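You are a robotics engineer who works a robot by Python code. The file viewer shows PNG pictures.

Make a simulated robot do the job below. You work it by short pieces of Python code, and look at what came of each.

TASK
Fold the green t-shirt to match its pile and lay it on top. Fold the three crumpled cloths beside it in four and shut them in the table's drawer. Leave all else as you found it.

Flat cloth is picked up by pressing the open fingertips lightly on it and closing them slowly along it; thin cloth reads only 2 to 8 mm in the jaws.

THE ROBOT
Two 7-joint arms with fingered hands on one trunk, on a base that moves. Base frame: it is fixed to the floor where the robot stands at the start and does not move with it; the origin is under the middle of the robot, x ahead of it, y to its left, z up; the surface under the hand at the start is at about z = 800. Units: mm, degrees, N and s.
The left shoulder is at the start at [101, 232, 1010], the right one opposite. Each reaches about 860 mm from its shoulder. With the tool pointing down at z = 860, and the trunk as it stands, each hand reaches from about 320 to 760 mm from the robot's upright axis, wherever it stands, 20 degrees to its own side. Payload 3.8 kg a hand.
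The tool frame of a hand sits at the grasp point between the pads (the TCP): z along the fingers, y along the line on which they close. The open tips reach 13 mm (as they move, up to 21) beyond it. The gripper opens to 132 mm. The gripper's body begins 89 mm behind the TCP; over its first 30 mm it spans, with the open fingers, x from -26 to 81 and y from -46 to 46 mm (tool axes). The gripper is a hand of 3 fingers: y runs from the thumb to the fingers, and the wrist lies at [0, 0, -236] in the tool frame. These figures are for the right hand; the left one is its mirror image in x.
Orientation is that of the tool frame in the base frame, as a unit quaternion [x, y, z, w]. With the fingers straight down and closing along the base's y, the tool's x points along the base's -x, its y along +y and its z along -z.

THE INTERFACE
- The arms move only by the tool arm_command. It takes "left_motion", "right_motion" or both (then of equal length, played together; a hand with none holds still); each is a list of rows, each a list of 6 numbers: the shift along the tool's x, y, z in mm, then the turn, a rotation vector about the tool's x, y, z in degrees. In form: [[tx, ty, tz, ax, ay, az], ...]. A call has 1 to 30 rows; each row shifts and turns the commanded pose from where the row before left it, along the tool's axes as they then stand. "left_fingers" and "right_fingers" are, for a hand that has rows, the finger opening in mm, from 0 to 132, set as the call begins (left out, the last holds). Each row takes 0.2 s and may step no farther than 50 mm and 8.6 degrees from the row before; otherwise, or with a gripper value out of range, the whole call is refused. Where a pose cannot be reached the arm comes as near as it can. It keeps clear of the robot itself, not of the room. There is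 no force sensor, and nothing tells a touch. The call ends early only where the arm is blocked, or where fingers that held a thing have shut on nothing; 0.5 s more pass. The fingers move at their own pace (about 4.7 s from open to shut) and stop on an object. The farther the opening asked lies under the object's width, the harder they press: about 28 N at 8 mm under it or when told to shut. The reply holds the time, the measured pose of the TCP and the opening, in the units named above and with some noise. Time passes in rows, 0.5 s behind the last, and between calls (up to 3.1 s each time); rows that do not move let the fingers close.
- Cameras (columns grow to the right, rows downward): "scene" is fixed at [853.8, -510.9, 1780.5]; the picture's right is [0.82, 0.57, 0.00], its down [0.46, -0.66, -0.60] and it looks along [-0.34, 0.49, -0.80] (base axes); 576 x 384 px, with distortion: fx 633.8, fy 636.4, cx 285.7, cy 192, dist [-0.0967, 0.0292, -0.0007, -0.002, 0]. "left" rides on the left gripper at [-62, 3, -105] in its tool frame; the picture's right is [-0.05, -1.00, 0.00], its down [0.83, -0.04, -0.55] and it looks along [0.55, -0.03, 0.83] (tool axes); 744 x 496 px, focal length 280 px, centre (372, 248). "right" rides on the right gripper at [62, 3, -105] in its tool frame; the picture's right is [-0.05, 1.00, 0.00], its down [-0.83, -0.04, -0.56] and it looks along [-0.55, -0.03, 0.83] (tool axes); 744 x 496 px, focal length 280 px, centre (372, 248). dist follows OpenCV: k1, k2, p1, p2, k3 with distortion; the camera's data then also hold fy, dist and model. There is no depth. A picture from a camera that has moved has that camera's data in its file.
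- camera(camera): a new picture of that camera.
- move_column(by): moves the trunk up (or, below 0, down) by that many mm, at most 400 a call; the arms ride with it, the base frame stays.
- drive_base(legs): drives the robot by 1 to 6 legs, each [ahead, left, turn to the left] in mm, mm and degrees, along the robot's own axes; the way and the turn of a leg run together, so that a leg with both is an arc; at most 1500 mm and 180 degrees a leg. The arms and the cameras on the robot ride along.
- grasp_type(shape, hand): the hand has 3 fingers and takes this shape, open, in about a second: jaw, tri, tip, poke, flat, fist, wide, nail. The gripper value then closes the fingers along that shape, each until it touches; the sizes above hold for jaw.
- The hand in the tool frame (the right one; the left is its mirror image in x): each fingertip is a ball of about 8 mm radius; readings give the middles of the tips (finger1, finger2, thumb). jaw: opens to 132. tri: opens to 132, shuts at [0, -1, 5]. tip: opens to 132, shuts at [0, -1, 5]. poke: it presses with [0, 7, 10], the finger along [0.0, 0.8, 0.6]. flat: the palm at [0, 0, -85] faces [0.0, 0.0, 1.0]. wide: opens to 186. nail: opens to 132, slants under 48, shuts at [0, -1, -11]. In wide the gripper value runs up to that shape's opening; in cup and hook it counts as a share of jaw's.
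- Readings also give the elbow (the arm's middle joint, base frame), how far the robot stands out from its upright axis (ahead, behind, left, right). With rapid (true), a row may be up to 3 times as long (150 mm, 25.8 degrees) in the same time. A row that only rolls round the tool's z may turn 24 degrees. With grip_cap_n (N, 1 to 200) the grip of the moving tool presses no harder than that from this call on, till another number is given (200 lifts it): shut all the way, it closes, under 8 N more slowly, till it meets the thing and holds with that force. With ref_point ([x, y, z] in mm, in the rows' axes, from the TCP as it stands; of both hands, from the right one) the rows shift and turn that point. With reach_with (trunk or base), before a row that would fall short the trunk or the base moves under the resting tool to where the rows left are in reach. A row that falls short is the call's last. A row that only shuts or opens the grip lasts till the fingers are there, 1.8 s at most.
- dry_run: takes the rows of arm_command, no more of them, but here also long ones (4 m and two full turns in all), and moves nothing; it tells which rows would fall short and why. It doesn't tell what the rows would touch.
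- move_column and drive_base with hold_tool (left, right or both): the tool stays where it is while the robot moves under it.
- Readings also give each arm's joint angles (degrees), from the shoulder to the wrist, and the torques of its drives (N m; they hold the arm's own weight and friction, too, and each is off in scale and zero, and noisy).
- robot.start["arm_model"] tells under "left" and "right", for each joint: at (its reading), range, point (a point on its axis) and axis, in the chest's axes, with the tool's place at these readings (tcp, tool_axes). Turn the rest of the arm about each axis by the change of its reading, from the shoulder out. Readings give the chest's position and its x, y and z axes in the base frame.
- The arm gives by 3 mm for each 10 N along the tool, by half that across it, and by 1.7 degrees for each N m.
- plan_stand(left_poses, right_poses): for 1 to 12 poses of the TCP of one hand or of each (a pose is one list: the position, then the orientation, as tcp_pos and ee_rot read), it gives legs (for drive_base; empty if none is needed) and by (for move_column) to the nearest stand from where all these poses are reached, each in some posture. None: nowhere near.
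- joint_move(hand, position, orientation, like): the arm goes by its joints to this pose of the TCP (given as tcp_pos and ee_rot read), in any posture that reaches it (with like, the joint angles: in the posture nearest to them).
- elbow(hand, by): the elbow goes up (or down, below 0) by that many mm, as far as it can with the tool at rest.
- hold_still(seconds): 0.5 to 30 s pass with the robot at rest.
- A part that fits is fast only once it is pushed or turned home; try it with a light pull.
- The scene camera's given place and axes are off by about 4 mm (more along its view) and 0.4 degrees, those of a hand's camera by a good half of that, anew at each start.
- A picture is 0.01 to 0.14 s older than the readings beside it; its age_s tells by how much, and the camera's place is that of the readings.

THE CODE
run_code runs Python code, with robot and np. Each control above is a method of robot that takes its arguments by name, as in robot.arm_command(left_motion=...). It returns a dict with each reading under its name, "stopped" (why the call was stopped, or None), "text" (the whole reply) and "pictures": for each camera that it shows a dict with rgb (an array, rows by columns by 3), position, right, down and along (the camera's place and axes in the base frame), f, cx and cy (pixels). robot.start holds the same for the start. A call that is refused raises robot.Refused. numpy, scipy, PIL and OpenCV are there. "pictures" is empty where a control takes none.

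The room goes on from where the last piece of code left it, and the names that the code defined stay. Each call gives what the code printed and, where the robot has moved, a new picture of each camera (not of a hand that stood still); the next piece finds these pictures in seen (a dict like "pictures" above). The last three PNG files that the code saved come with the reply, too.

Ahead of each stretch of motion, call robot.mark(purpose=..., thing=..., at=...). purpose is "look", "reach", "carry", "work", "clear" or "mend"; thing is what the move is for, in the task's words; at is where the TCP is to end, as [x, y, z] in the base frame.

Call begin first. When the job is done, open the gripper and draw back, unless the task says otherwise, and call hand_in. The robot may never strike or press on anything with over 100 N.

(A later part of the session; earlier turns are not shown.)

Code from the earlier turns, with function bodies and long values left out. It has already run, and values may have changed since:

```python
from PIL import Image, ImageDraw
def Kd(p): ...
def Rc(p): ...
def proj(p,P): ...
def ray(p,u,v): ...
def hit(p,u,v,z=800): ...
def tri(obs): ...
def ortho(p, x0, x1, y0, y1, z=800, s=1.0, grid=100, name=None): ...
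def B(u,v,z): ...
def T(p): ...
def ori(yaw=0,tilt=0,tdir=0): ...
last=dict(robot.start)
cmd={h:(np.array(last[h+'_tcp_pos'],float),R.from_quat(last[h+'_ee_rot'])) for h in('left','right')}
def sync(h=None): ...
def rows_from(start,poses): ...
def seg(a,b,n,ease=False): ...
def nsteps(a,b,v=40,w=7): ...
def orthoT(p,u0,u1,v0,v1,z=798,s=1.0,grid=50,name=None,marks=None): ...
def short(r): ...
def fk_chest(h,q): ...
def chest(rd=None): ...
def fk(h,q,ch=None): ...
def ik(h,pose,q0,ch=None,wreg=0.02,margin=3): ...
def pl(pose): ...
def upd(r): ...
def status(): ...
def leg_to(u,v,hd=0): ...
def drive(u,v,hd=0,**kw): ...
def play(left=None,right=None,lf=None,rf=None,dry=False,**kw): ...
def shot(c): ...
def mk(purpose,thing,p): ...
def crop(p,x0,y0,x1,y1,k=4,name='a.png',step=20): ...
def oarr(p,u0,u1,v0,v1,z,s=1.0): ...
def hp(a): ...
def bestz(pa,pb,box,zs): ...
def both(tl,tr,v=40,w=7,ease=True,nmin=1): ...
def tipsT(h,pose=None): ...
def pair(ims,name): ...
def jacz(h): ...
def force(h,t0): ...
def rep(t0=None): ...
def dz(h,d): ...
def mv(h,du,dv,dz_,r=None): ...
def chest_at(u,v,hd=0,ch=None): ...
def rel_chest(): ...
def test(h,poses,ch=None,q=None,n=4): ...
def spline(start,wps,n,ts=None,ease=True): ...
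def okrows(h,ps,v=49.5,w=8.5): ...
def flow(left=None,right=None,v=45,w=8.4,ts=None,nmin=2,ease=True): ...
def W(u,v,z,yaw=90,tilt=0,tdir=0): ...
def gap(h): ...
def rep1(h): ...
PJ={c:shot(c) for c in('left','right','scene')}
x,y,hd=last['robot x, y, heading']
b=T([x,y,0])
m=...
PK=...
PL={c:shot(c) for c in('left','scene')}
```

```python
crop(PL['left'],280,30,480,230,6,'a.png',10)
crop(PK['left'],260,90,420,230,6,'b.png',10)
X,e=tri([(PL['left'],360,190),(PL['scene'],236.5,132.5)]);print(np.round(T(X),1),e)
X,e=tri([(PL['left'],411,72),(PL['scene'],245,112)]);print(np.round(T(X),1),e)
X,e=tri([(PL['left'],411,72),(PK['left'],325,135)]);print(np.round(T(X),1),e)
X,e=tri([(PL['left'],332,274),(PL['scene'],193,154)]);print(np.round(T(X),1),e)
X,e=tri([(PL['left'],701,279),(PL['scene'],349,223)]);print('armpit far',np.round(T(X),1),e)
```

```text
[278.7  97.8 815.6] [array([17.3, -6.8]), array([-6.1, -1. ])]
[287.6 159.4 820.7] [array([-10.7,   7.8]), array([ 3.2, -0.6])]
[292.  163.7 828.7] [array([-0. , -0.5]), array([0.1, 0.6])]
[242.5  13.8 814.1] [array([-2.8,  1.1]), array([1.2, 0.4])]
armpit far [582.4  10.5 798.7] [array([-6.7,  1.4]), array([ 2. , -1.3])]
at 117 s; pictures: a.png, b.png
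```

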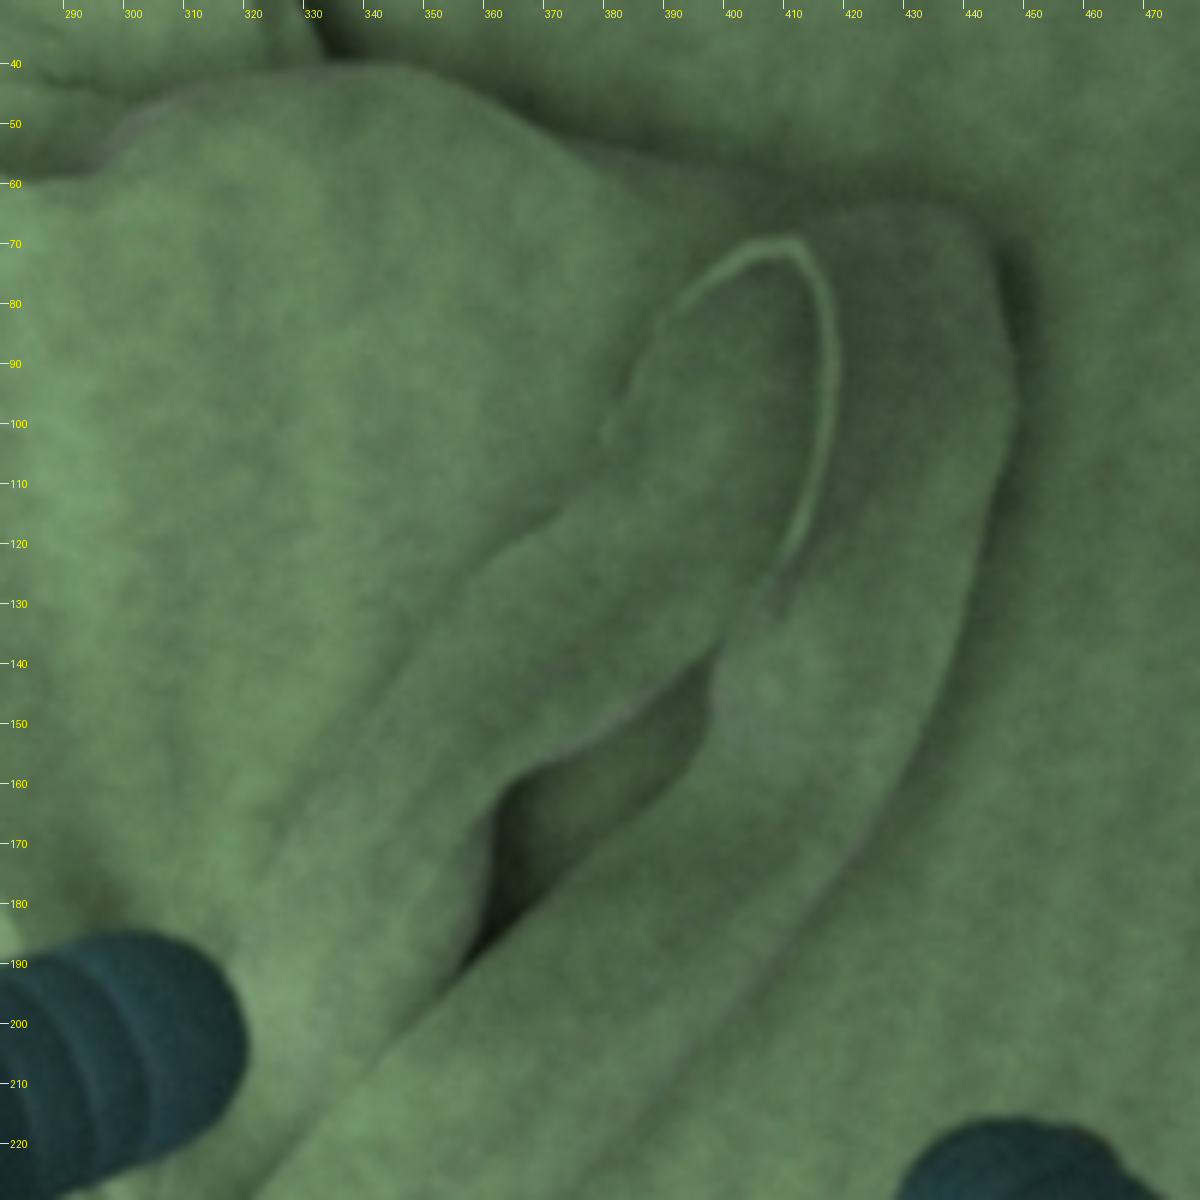

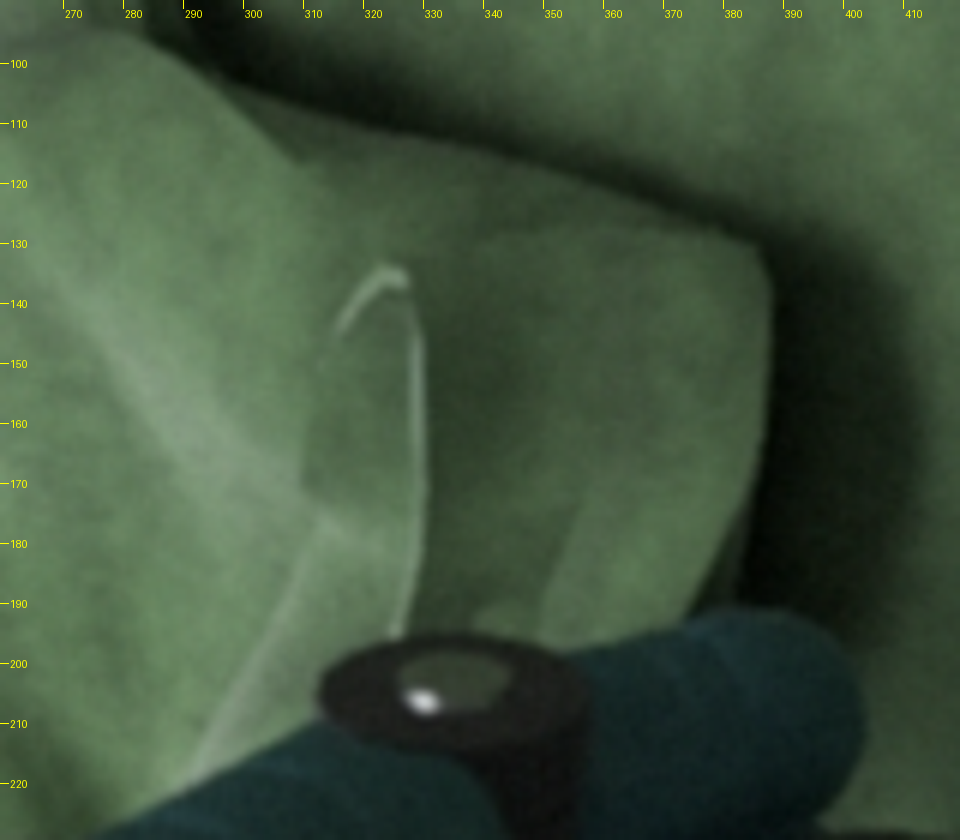

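```python
mk('mend','green t-shirt',B(298,140,820))
play(**flow([W(298,140,860,90,5,180),W(298,140,820,90,6,180)],None,v=18),lf=54); rep()
a=shot('left')
play(left=[cmd['left']]*11,lf=0); rep(); print(gap('left'),last['left_fingertips'])
Image.fromarray(a['rgb']).save('a.png')
```

```text
left cmd z 820.0 err [-0.7  0.2  0. ] w 53.4 tips [4.8, 5.8, 4.6] F  [9.8, 0.93, 7.36, -2.1, -0.05, -0.02, -0.07]
right cmd z 829.0 err [-0.8 -0.  -0.3] w 0.0 tips [5.7, 5.9, 4.0] F  [17.53, 6.05, 4.65, -1.17, 0.3, 0.4, 0.22]
left cmd z 820.0 err [-0.3  0.2  0.5] w 0.0 tips [6.0, 5.3, 5.4] F  [9.44, 0.6, 6.98, -2.21, -0.08, 0.05, -0.1]
right cmd z 829.0 err [-0.9 -0.  -0.3] w 0.0 tips [5.7, 5.9, 4.0] F  [17.6, 6.22, 4.72, -1.15, 0.31, 0.39, 0.22]
11.2 [[-11.5, 4.3, 6.0], [12.2, 2.6, 5.3], [0.6, -7.8, 5.4]]
at 124 s; pictures: scene, left, a.png
```

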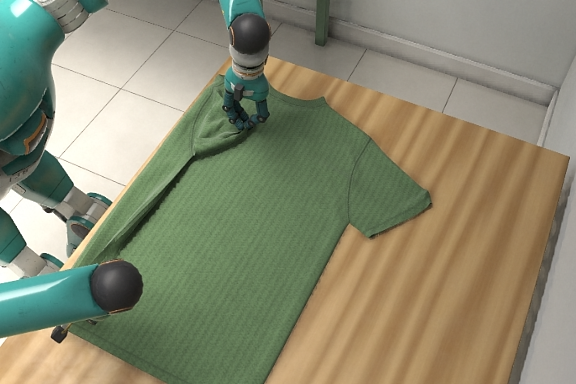

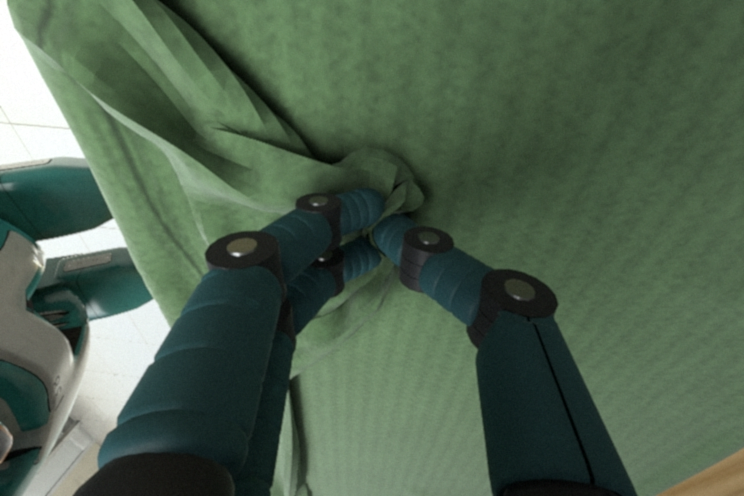

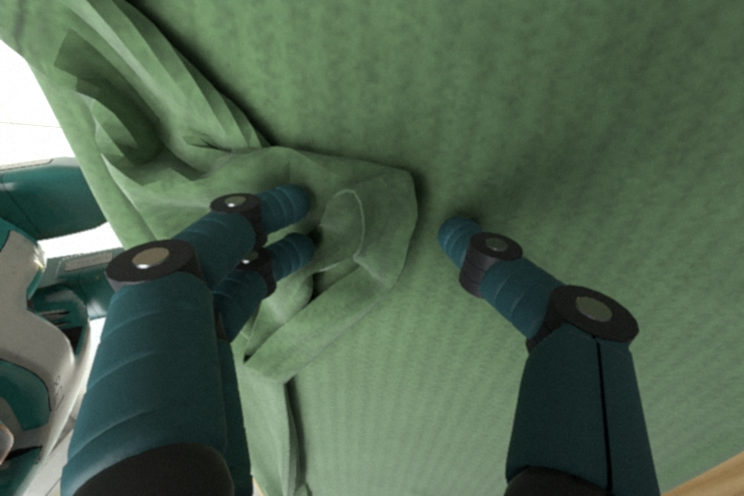

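```python
mk('work','green t-shirt',B(350,128,835))
play(**flow([W(322,134,858,90,10,180),W(348,128,842,90,14,180)],[W(232,-362,833,90,40,180),W(242,-362,830,90,40,180)],v=14)); print(gap('left'),gap('right'))
PM={c:shot(c) for c in('left','right','scene')}
orthoT(PM['scene'],100,760,-480,380,z=803,s=1.5,name='b.png')
pair([orthoT(PM['left'],140,400,-60,240,z=805,s=2.4,grid=20),orthoT(PM['right'],140,340,-440,-240,z=803,s=3.1,grid=20)],'c.png')
```

```text
11.1 11.9
at 126 s; pictures: scene, right, left, b.png, c.png
```

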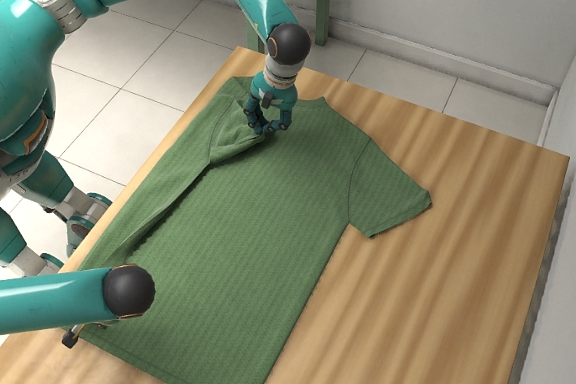

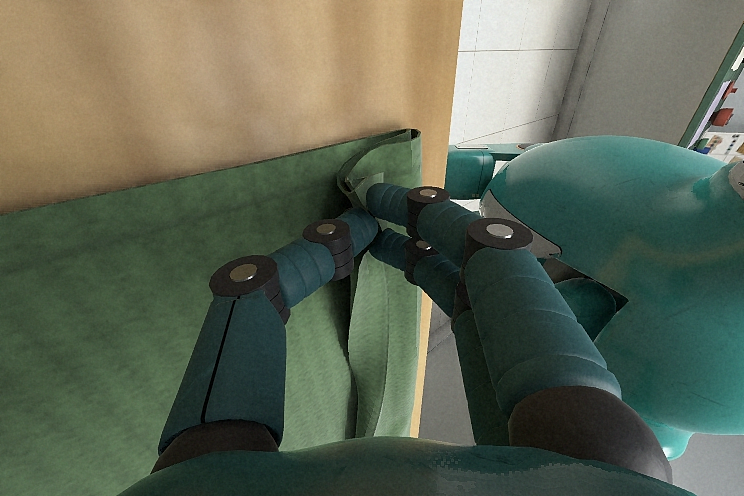

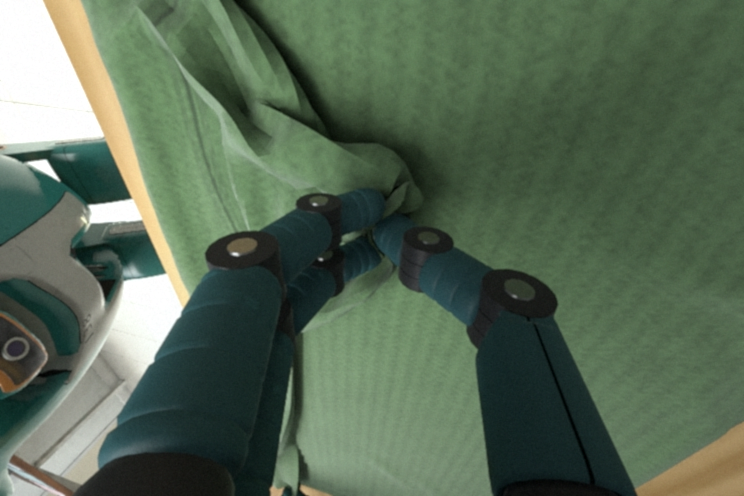

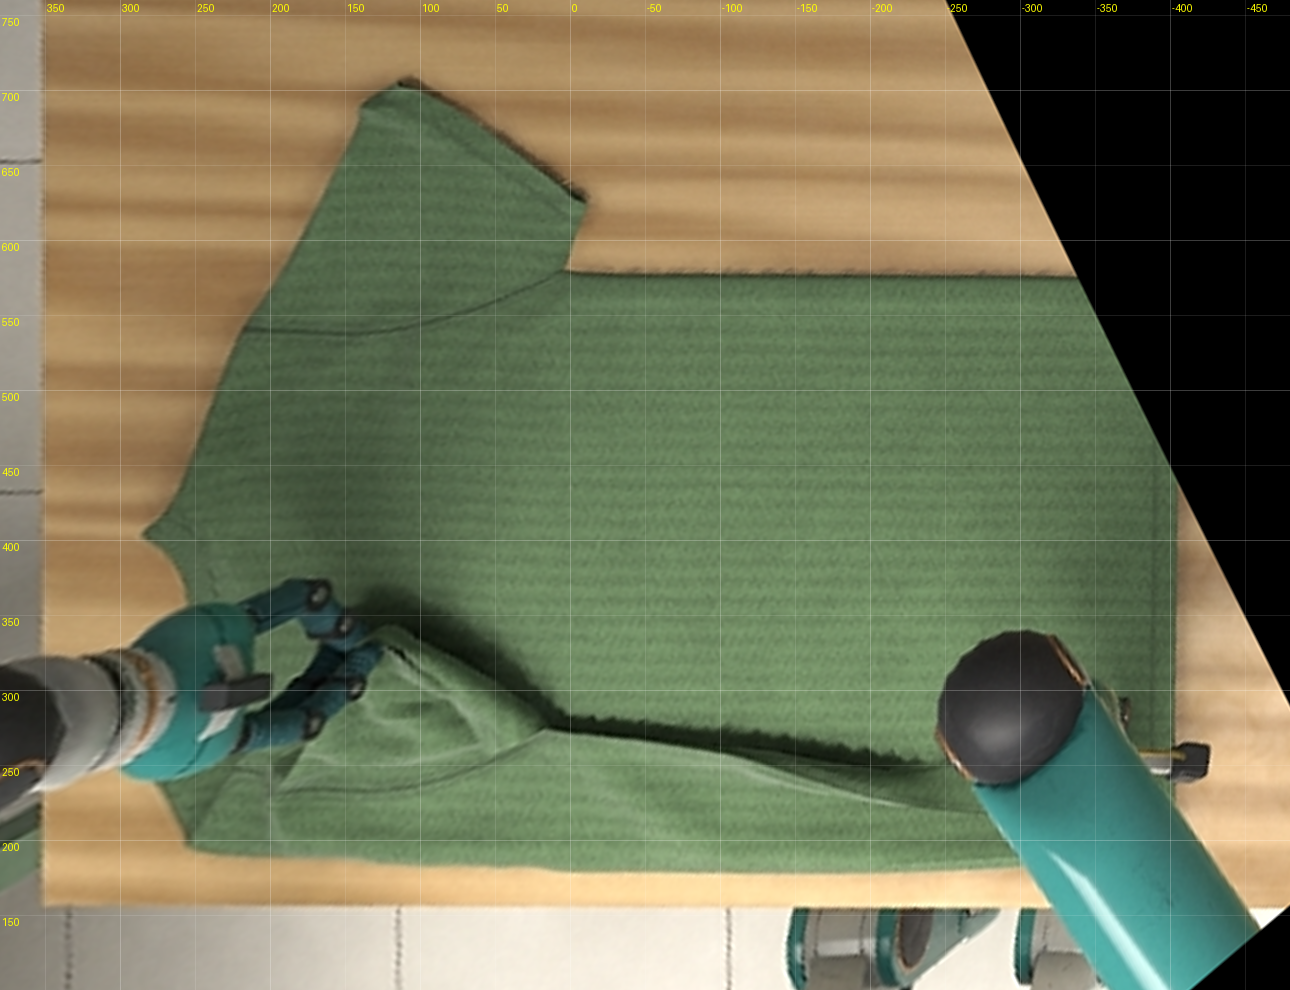

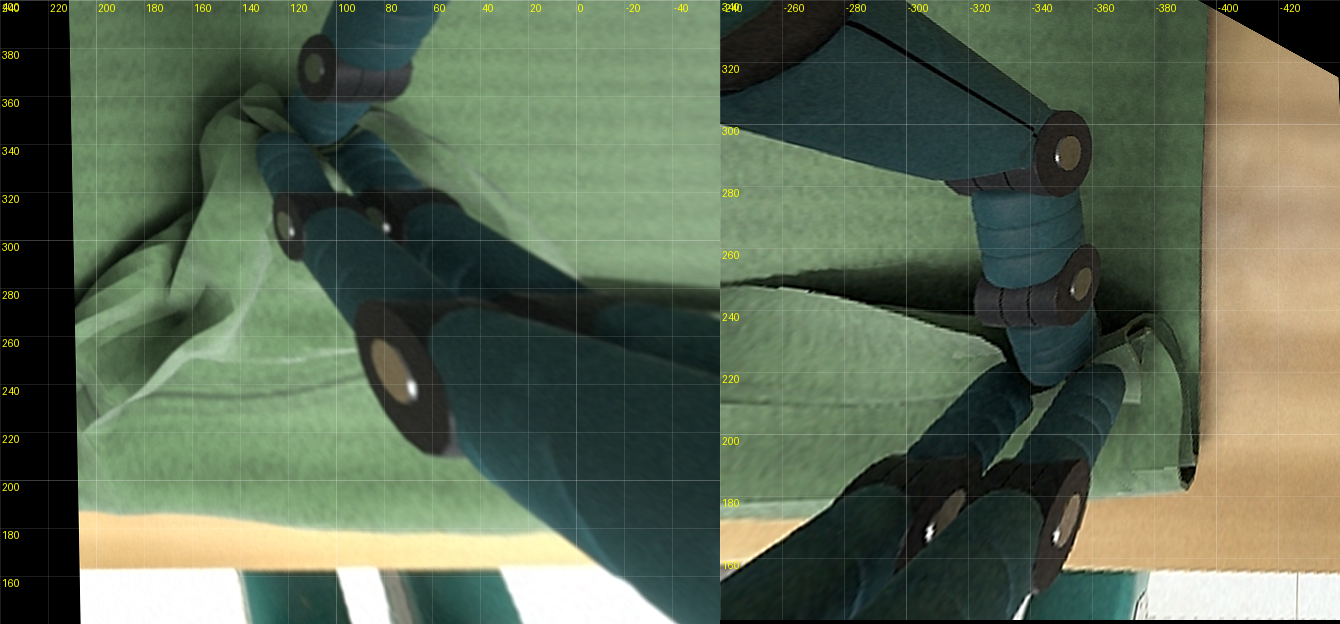

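```python
mk('clear','green t-shirt',B(375,128,835))
l=seg(cmd['left'],W(350,128,833,90,14,180),2); r_=[cmd['right']]*2
play(left=l,right=r_)
l=seg(cmd['left'],W(378,128,835,90,12,0),8); r_=seg(cmd['right'],W(269,-362,832,90,10,0),8)
if play(left=l,right=r_,dry=True):
    play(left=l,right=r_,lf=40,rf=40)
    PN={c:shot(c) for c in('left','right','scene')}
    orthoT(PN['scene'],100,760,-480,380,z=803,s=1.5,name='b.png')
    pair([crop(PN['left'],140,40,440,380,3,None),crop(PN['right'],330,100,600,380,3,None)],'a.png')
```

```text
dry: every row is in reach
at 129 s; pictures: scene, right, left, b.png, a.png
```

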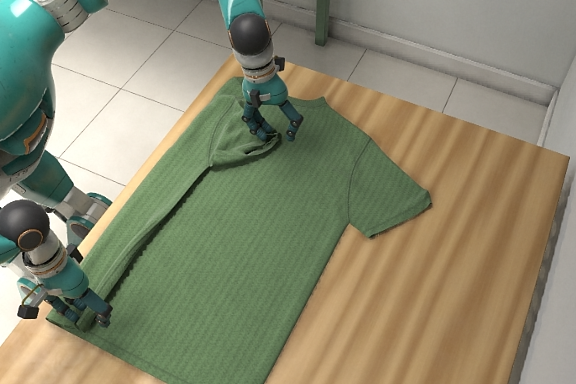

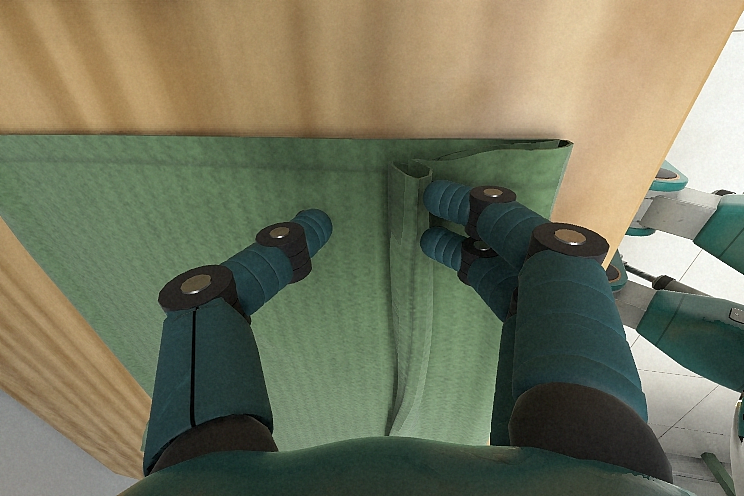

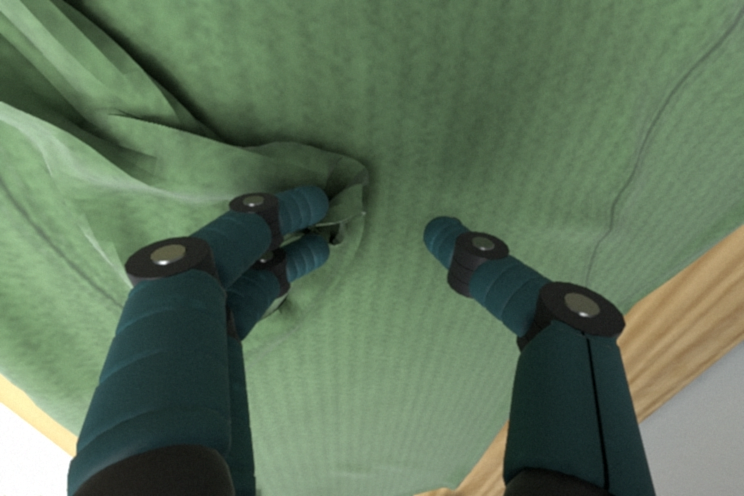

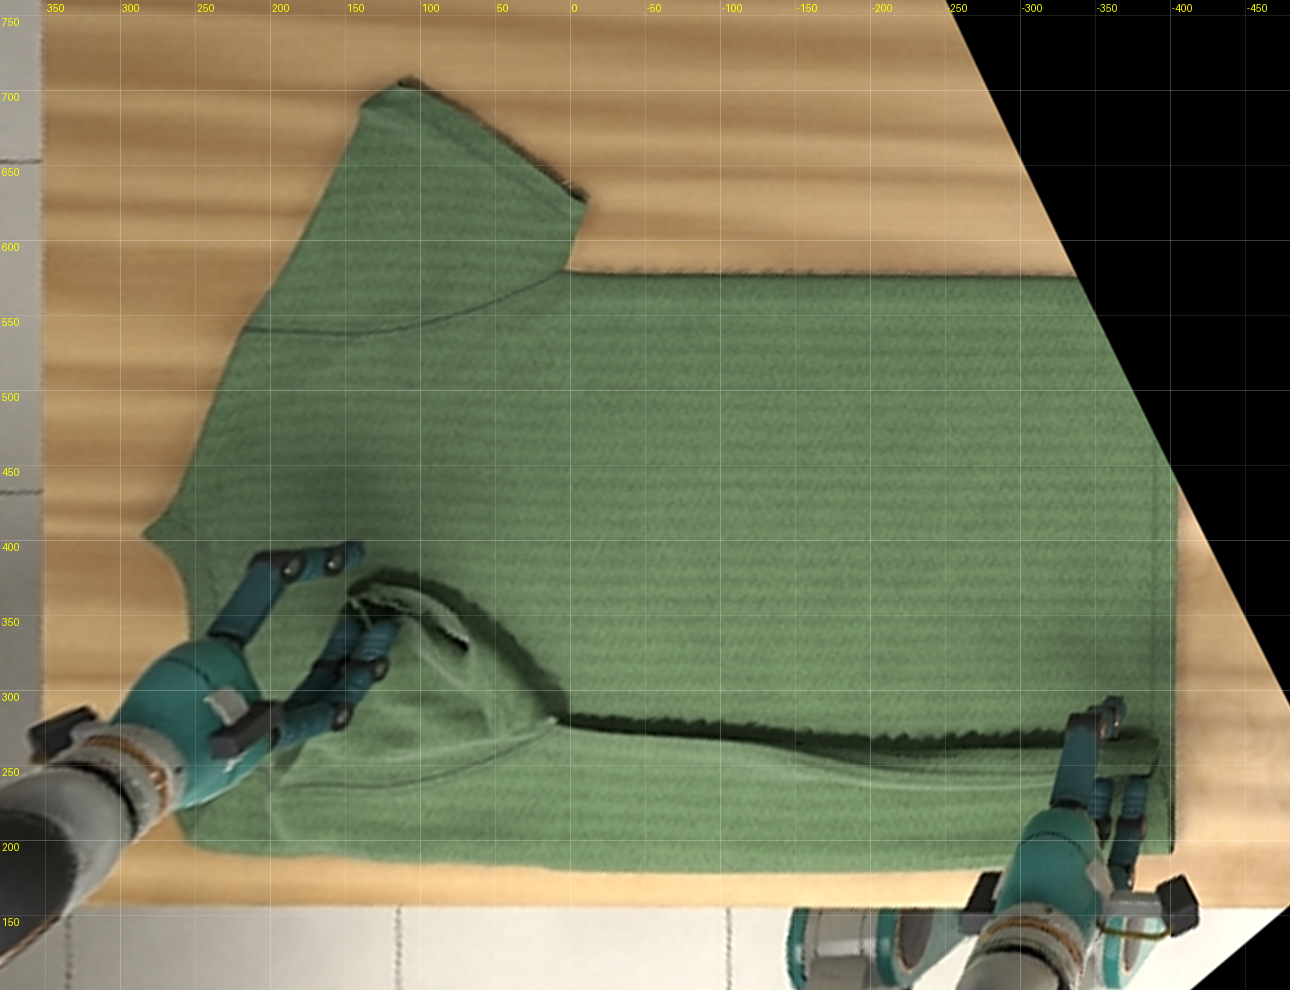

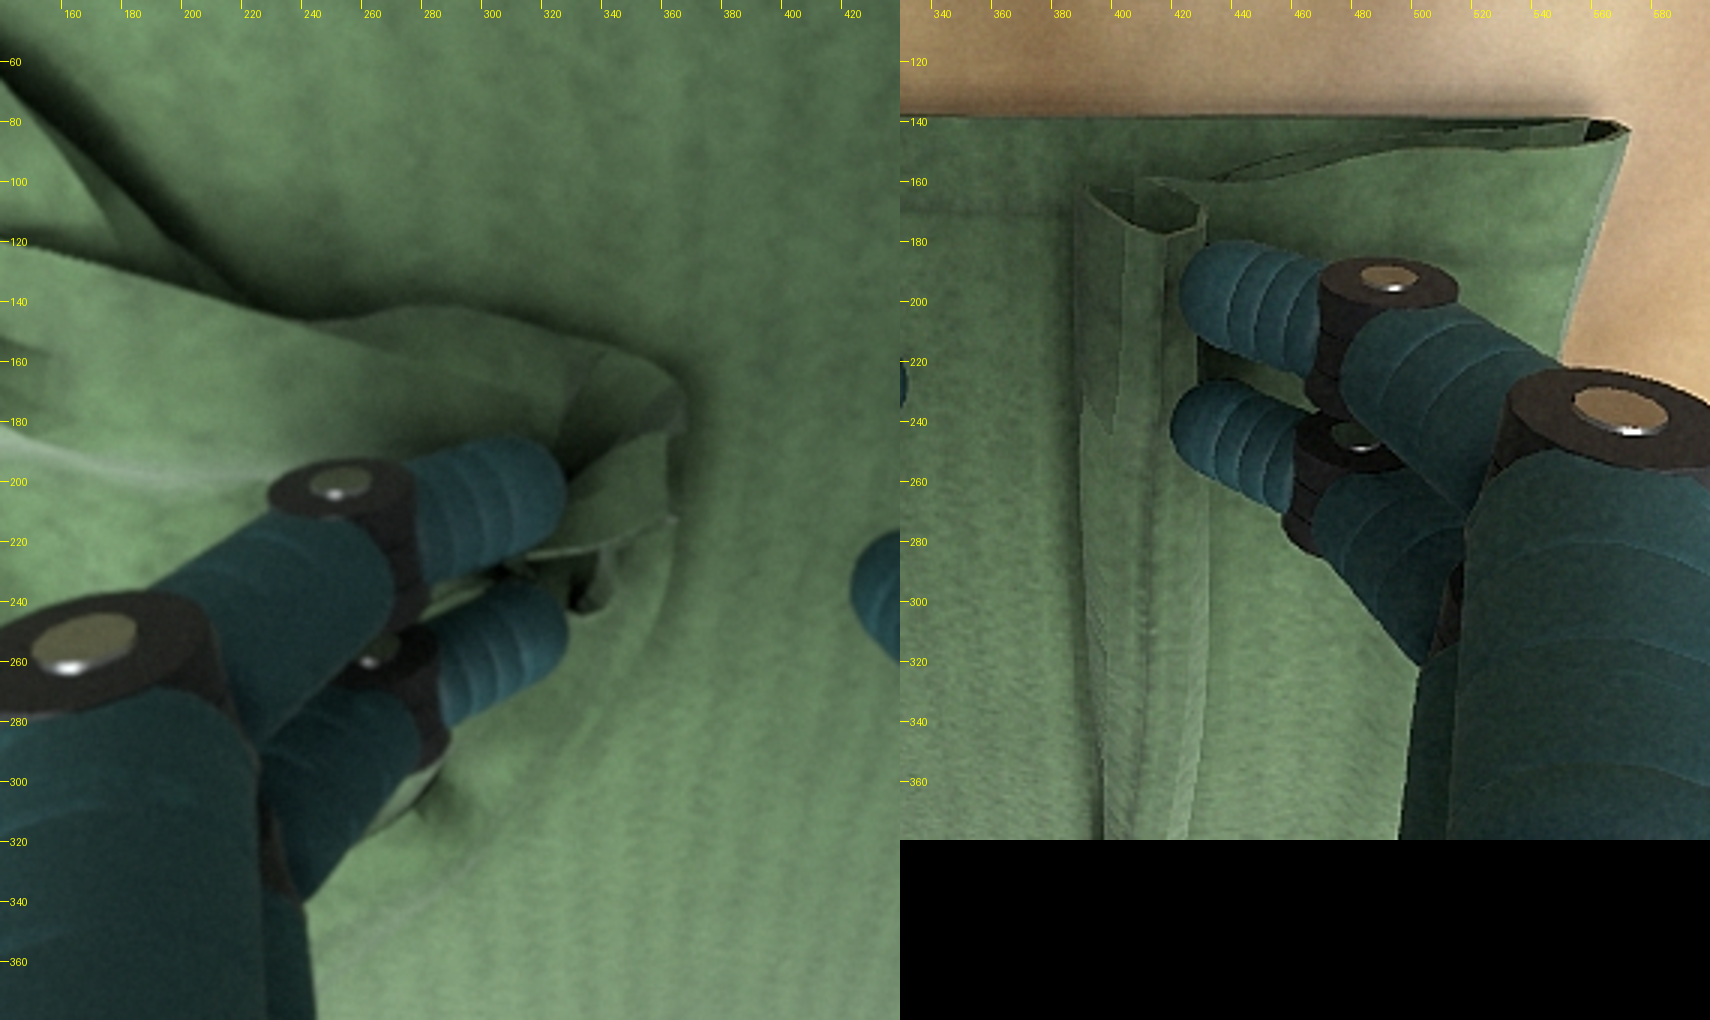

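```python
l=seg(cmd['left'],W(408,126,838,90,12,0),4); r_=seg(cmd['right'],W(296,-362,835,90,10,0),4)
save=dict(cmd); cmd['left']=l[-1]; cmd['right']=r_[-1]
m=flow([W(430,124,862,90,8,0),W(485,118,885,90,0,0)],[W(318,-362,860,90,6,0),W(358,-366,880,90,0,0)],v=30)
cmd.update(save)
m={'left':l+m['left'],'right':r_+m['right']}
if play(**m,dry=True):
    play(**m)
    PO={c:shot(c) for c in('left','right','scene')}
    orthoT(PO['scene'],100,760,-480,380,z=803,s=1.5,name='b.png')
```

```text
dry: every row is in reach
at 131 s; pictures: scene, right, left, b.png
```

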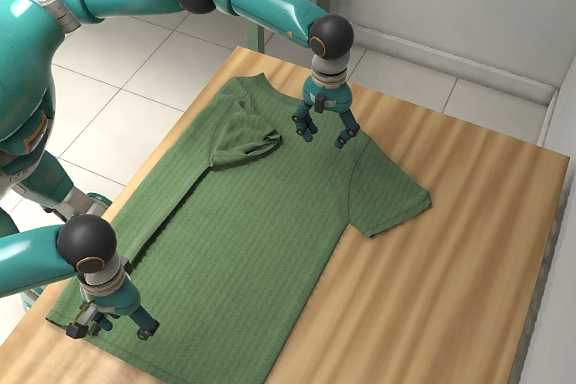

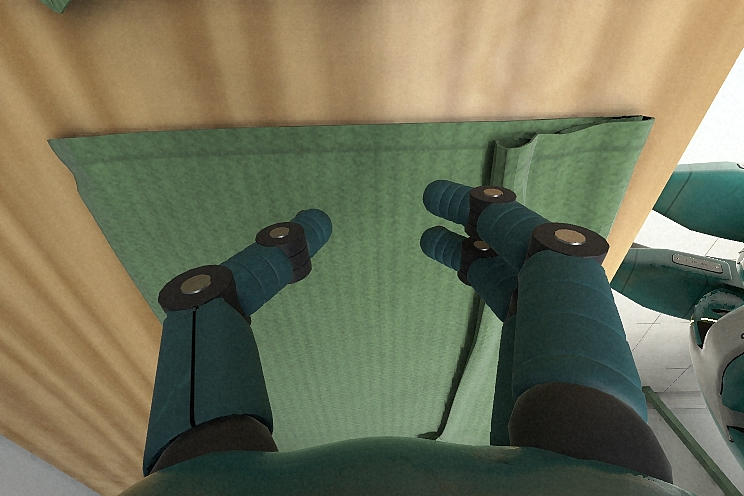

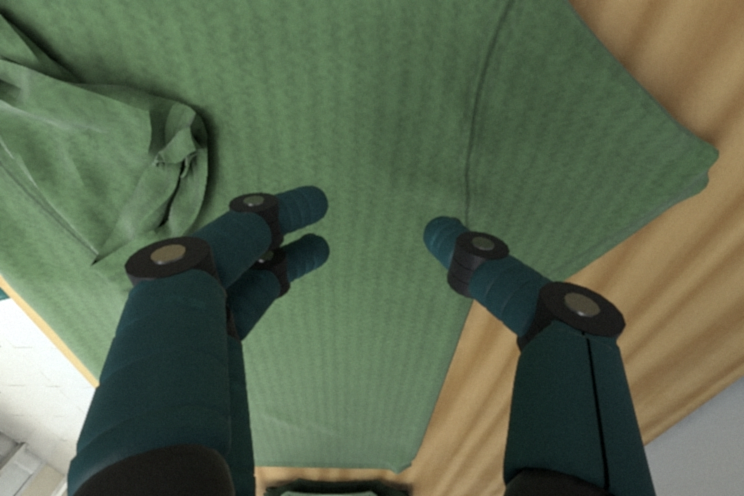

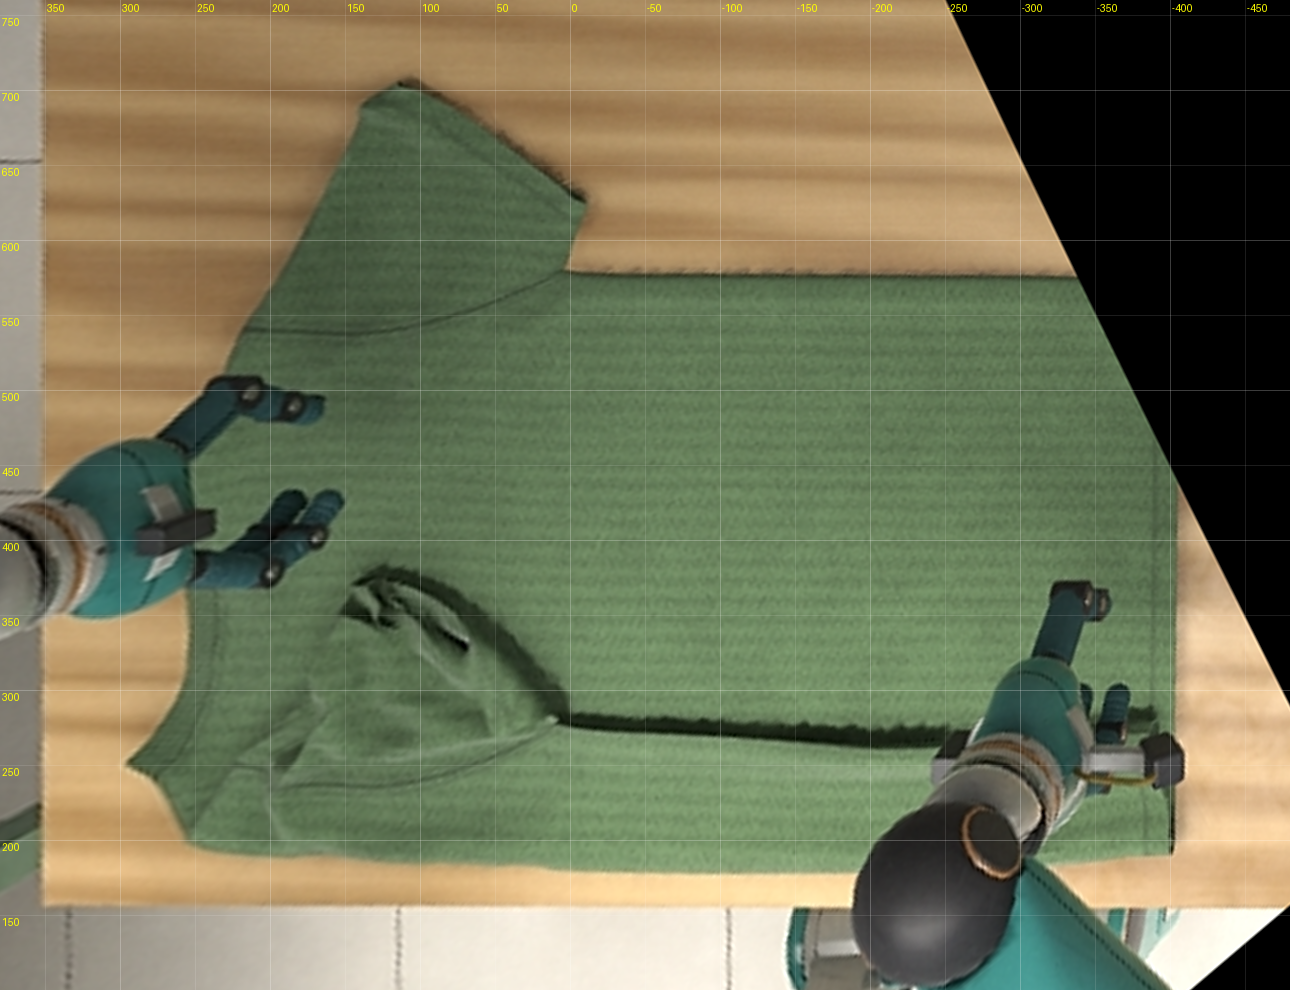

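```python
mk('work','green t-shirt',B(336,126,814))
l=flow([W(380,124,868),W(335,126,845,90,1.5,180),W(335,126,820,90,1.5,180)],None,v=35)['left']
l+=seg(l[-1],W(335,126,813,90,1.5,180),2)
play(left=l,lf=20); rep()
a=shot('left'); Image.fromarray(a['rgb']).save('a.png')
```

```text
left cmd z 813.0 err [-0.5 -0.1  2.2] w 20.6 tips [5.2, 4.9, 4.2] F  [8.77, 0.74, 6.21, -1.15, 0.05, -0.11, -0.1]
right cmd z 880.0 err [-0.8  0.3  0.1] w 40.6 tips [4.9, 5.1, 4.9] F  [17.1, 2.77, 4.84, -2.08, -0.12, -0.19, 0.21]
at 133 s; pictures: scene, left, a.png
```

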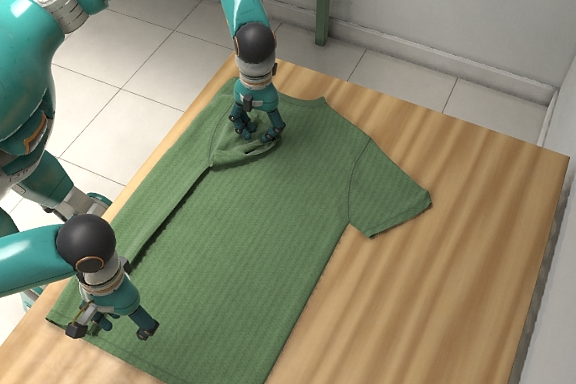

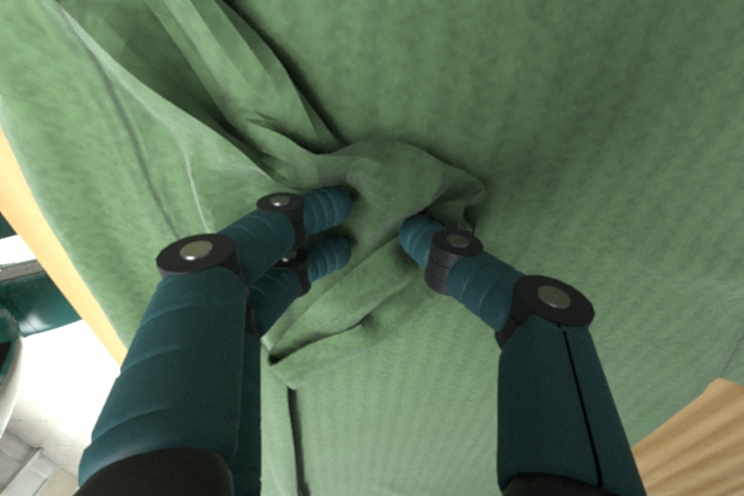

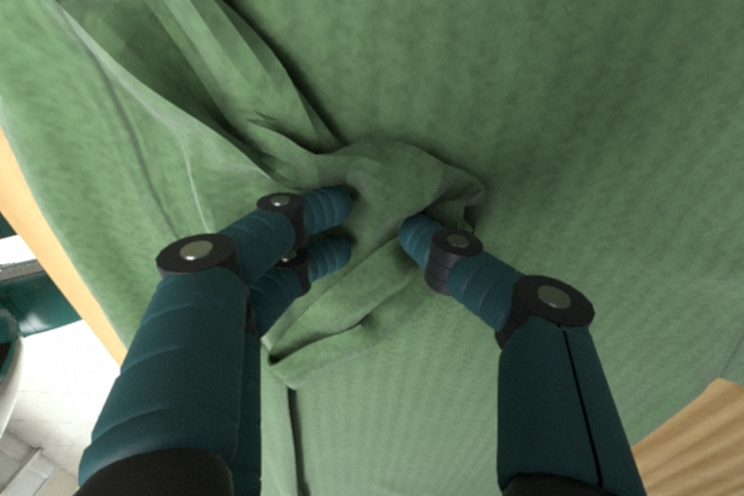

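```python
l=[cmd['left']]+seg(cmd['left'],W(362,126,812.5,90,0,180),10)
play(left=l,lf=75); rep()
a=shot('left'); Image.fromarray(a['rgb']).save('a.png')
mk('reach','green t-shirt',B(680,115,812))
play(**flow([W(366,126,850),W(470,118,885)],None,v=35),lf=75)
PO={c:shot(c) for c in('left','scene')}
orthoT(PO['scene'],100,760,-480,380,z=803,s=1.5,name='b.png')
```

```text
left cmd z 812.5 err [-1.5  0.3  1.7] w 25.2 tips [4.6, 4.9, 2.8] F  [9.53, 0.74, 6.76, -2.44, -0.38, -0.27, -0.13]
right cmd z 880.0 err [-0.8  0.2  0. ] w 40.6 tips [4.9, 5.1, 4.9] F  [17.41, 3.24, 4.99, -1.98, -0.12, -0.16, 0.21]
at 138 s; pictures: scene, left, a.png, b.png
```

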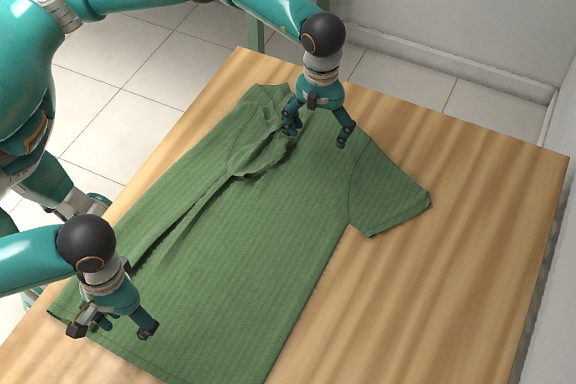

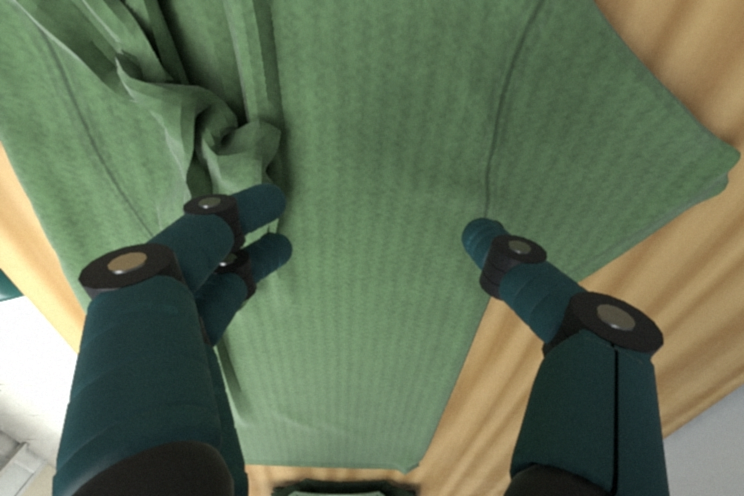

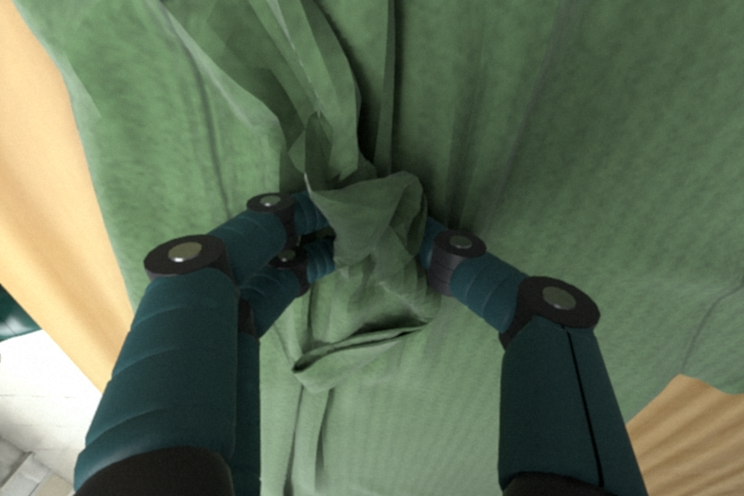

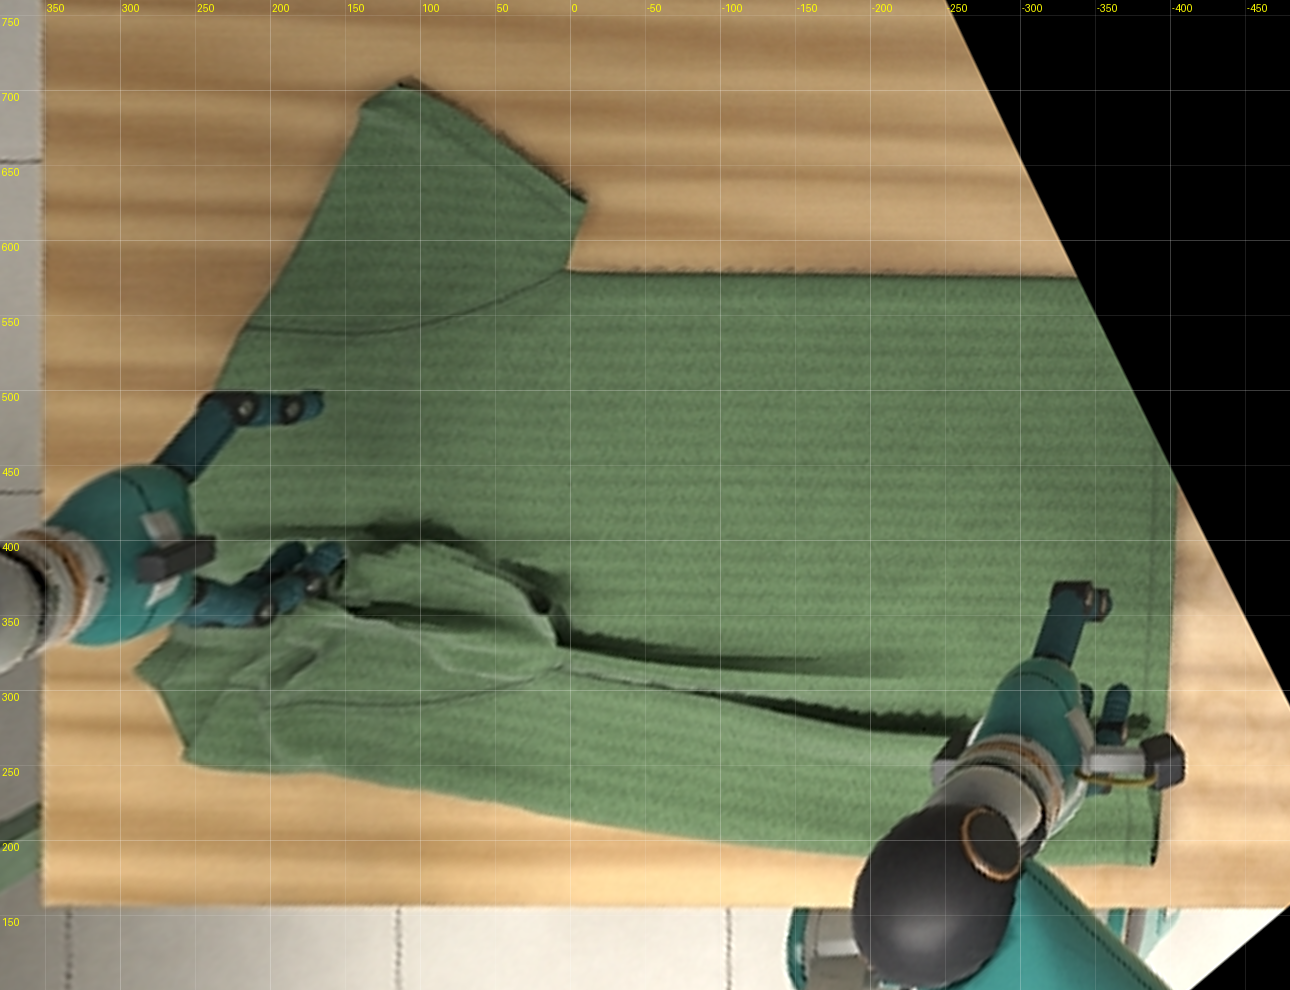

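```python
mk('mend','green t-shirt',B(260,140,822))
l=flow([W(360,135,870,90,8,0),W(318,142,845,90,12,0),W(318,142,828,90,12,0)],None,v=35)['left']
l+=seg(l[-1],W(318,142,822,90,12,0),2)
play(left=l); rep()
if last['left_tcp_pos'][2]-cmd['left'][0][2]<1.2:
    play(left=[dz('left',-1.5)]); rep()
z=cmd['left'][0][2]
play(left=seg(cmd['left'],W(260,140,z,90,12,0),8)); rep()
PP={c:shot(c) for c in('left','scene')}
orthoT(PP['scene'],100,760,-480,380,z=803,s=1.5,name='b.png')
```

```text
left cmd z 822.0 err [-1.2  0.1  1.6] w 73.1 tips [4.2, 4.9, 4.3] F  [7.39, -0.72, 6.64, -1.89, 0.05, -0.25, -0.13]
right cmd z 880.0 err [-0.8  0.4  0.1] w 40.6 tips [4.9, 5.1, 4.9] F  [17.36, 2.99, 4.8, -1.96, -0.14, -0.16, 0.21]
left cmd z 822.0 err [ 0.1 -0.6  2.4] w 74.3 tips [4.2, 4.9, 4.3] F  [5.66, -0.49, 5.05, -0.55, 0.19, 0.4, -0.11]
right cmd z 880.0 err [-0.6  0.2 -0.1] w 40.6 tips [4.9, 5.1, 4.9] F  [17.5, 3.32, 4.91, -1.96, -0.13, -0.15, 0.21]
at 142 s; pictures: scene, left, b.png
```

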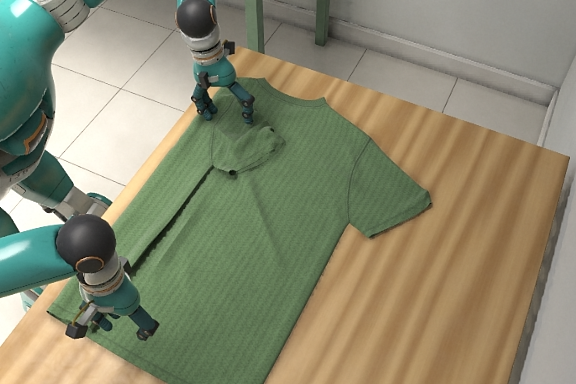

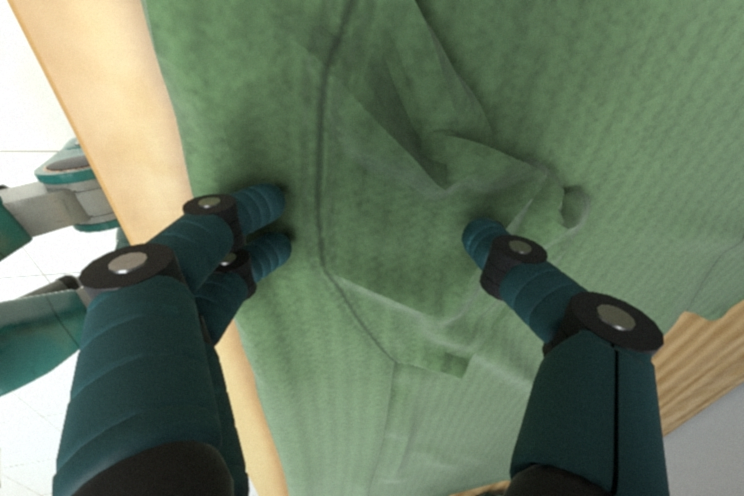

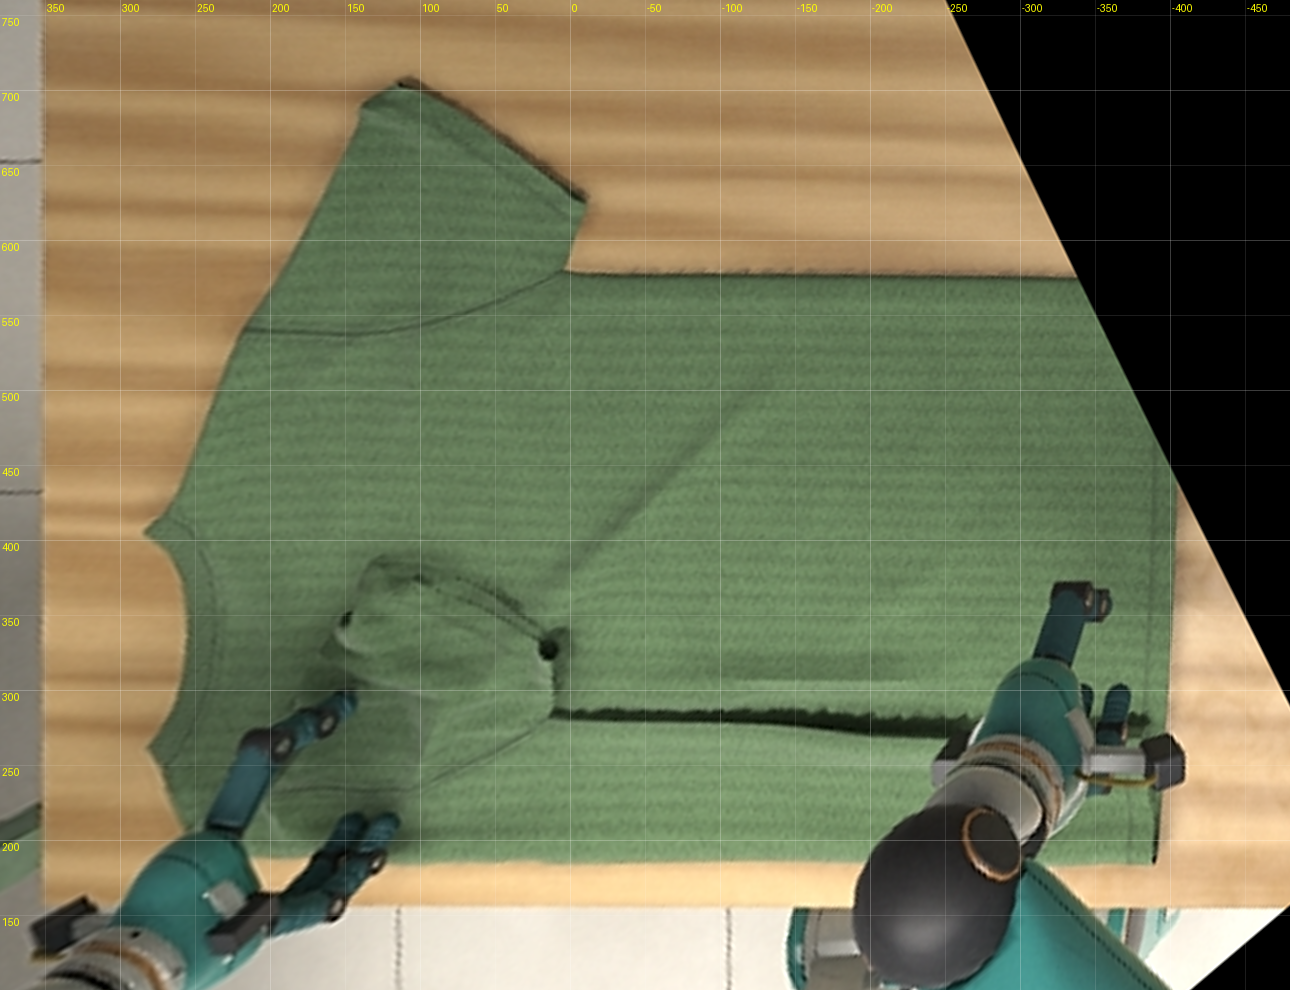

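```python
mk('reach','green t-shirt',B(667,118,812))
play(**flow([W(264,140,850,90,10,0),W(360,128,890,90,3,0),W(465,118,870)],None,v=42),lf=34)
x,y,hd=last['robot x, y, heading']; b=T([x,y,0])
r=drive(-20,-112,0)
m=flow([W(668,118,840,90,1.5,180)],[W(549,-376,838,90,1.5,180)],v=20)
play(**m,rf=30); status()
PQ={c:shot(c) for c in('left','right','scene')}
pair([orthoT(PQ['left'],560,760,20,220,z=801,s=3.2,grid=20,marks=tipsT('left')),orthoT(PQ['right'],460,660,-450,-250,z=798,s=3.2,grid=20,marks=tipsT('right'))],'c.png')
```

```text
t 147.3 base uv [ -19.6 -114.2] hd 0.3 chest [  37. -111.  993.] travel [-291.0, 191.0]
left tcpT [668.5 117.9 840.4] cmd [668. 118. 840.] w 34.2 q [132.  49. -96.  45. -69.  90.  23.]
right tcpT [ 548.3 -375.7  838.3] cmd [ 549. -376.  838.] w 30.4 q [128.  76. -87.  91. -75.  89.  43.]
at 147 s; pictures: scene, right, left, c.png
```

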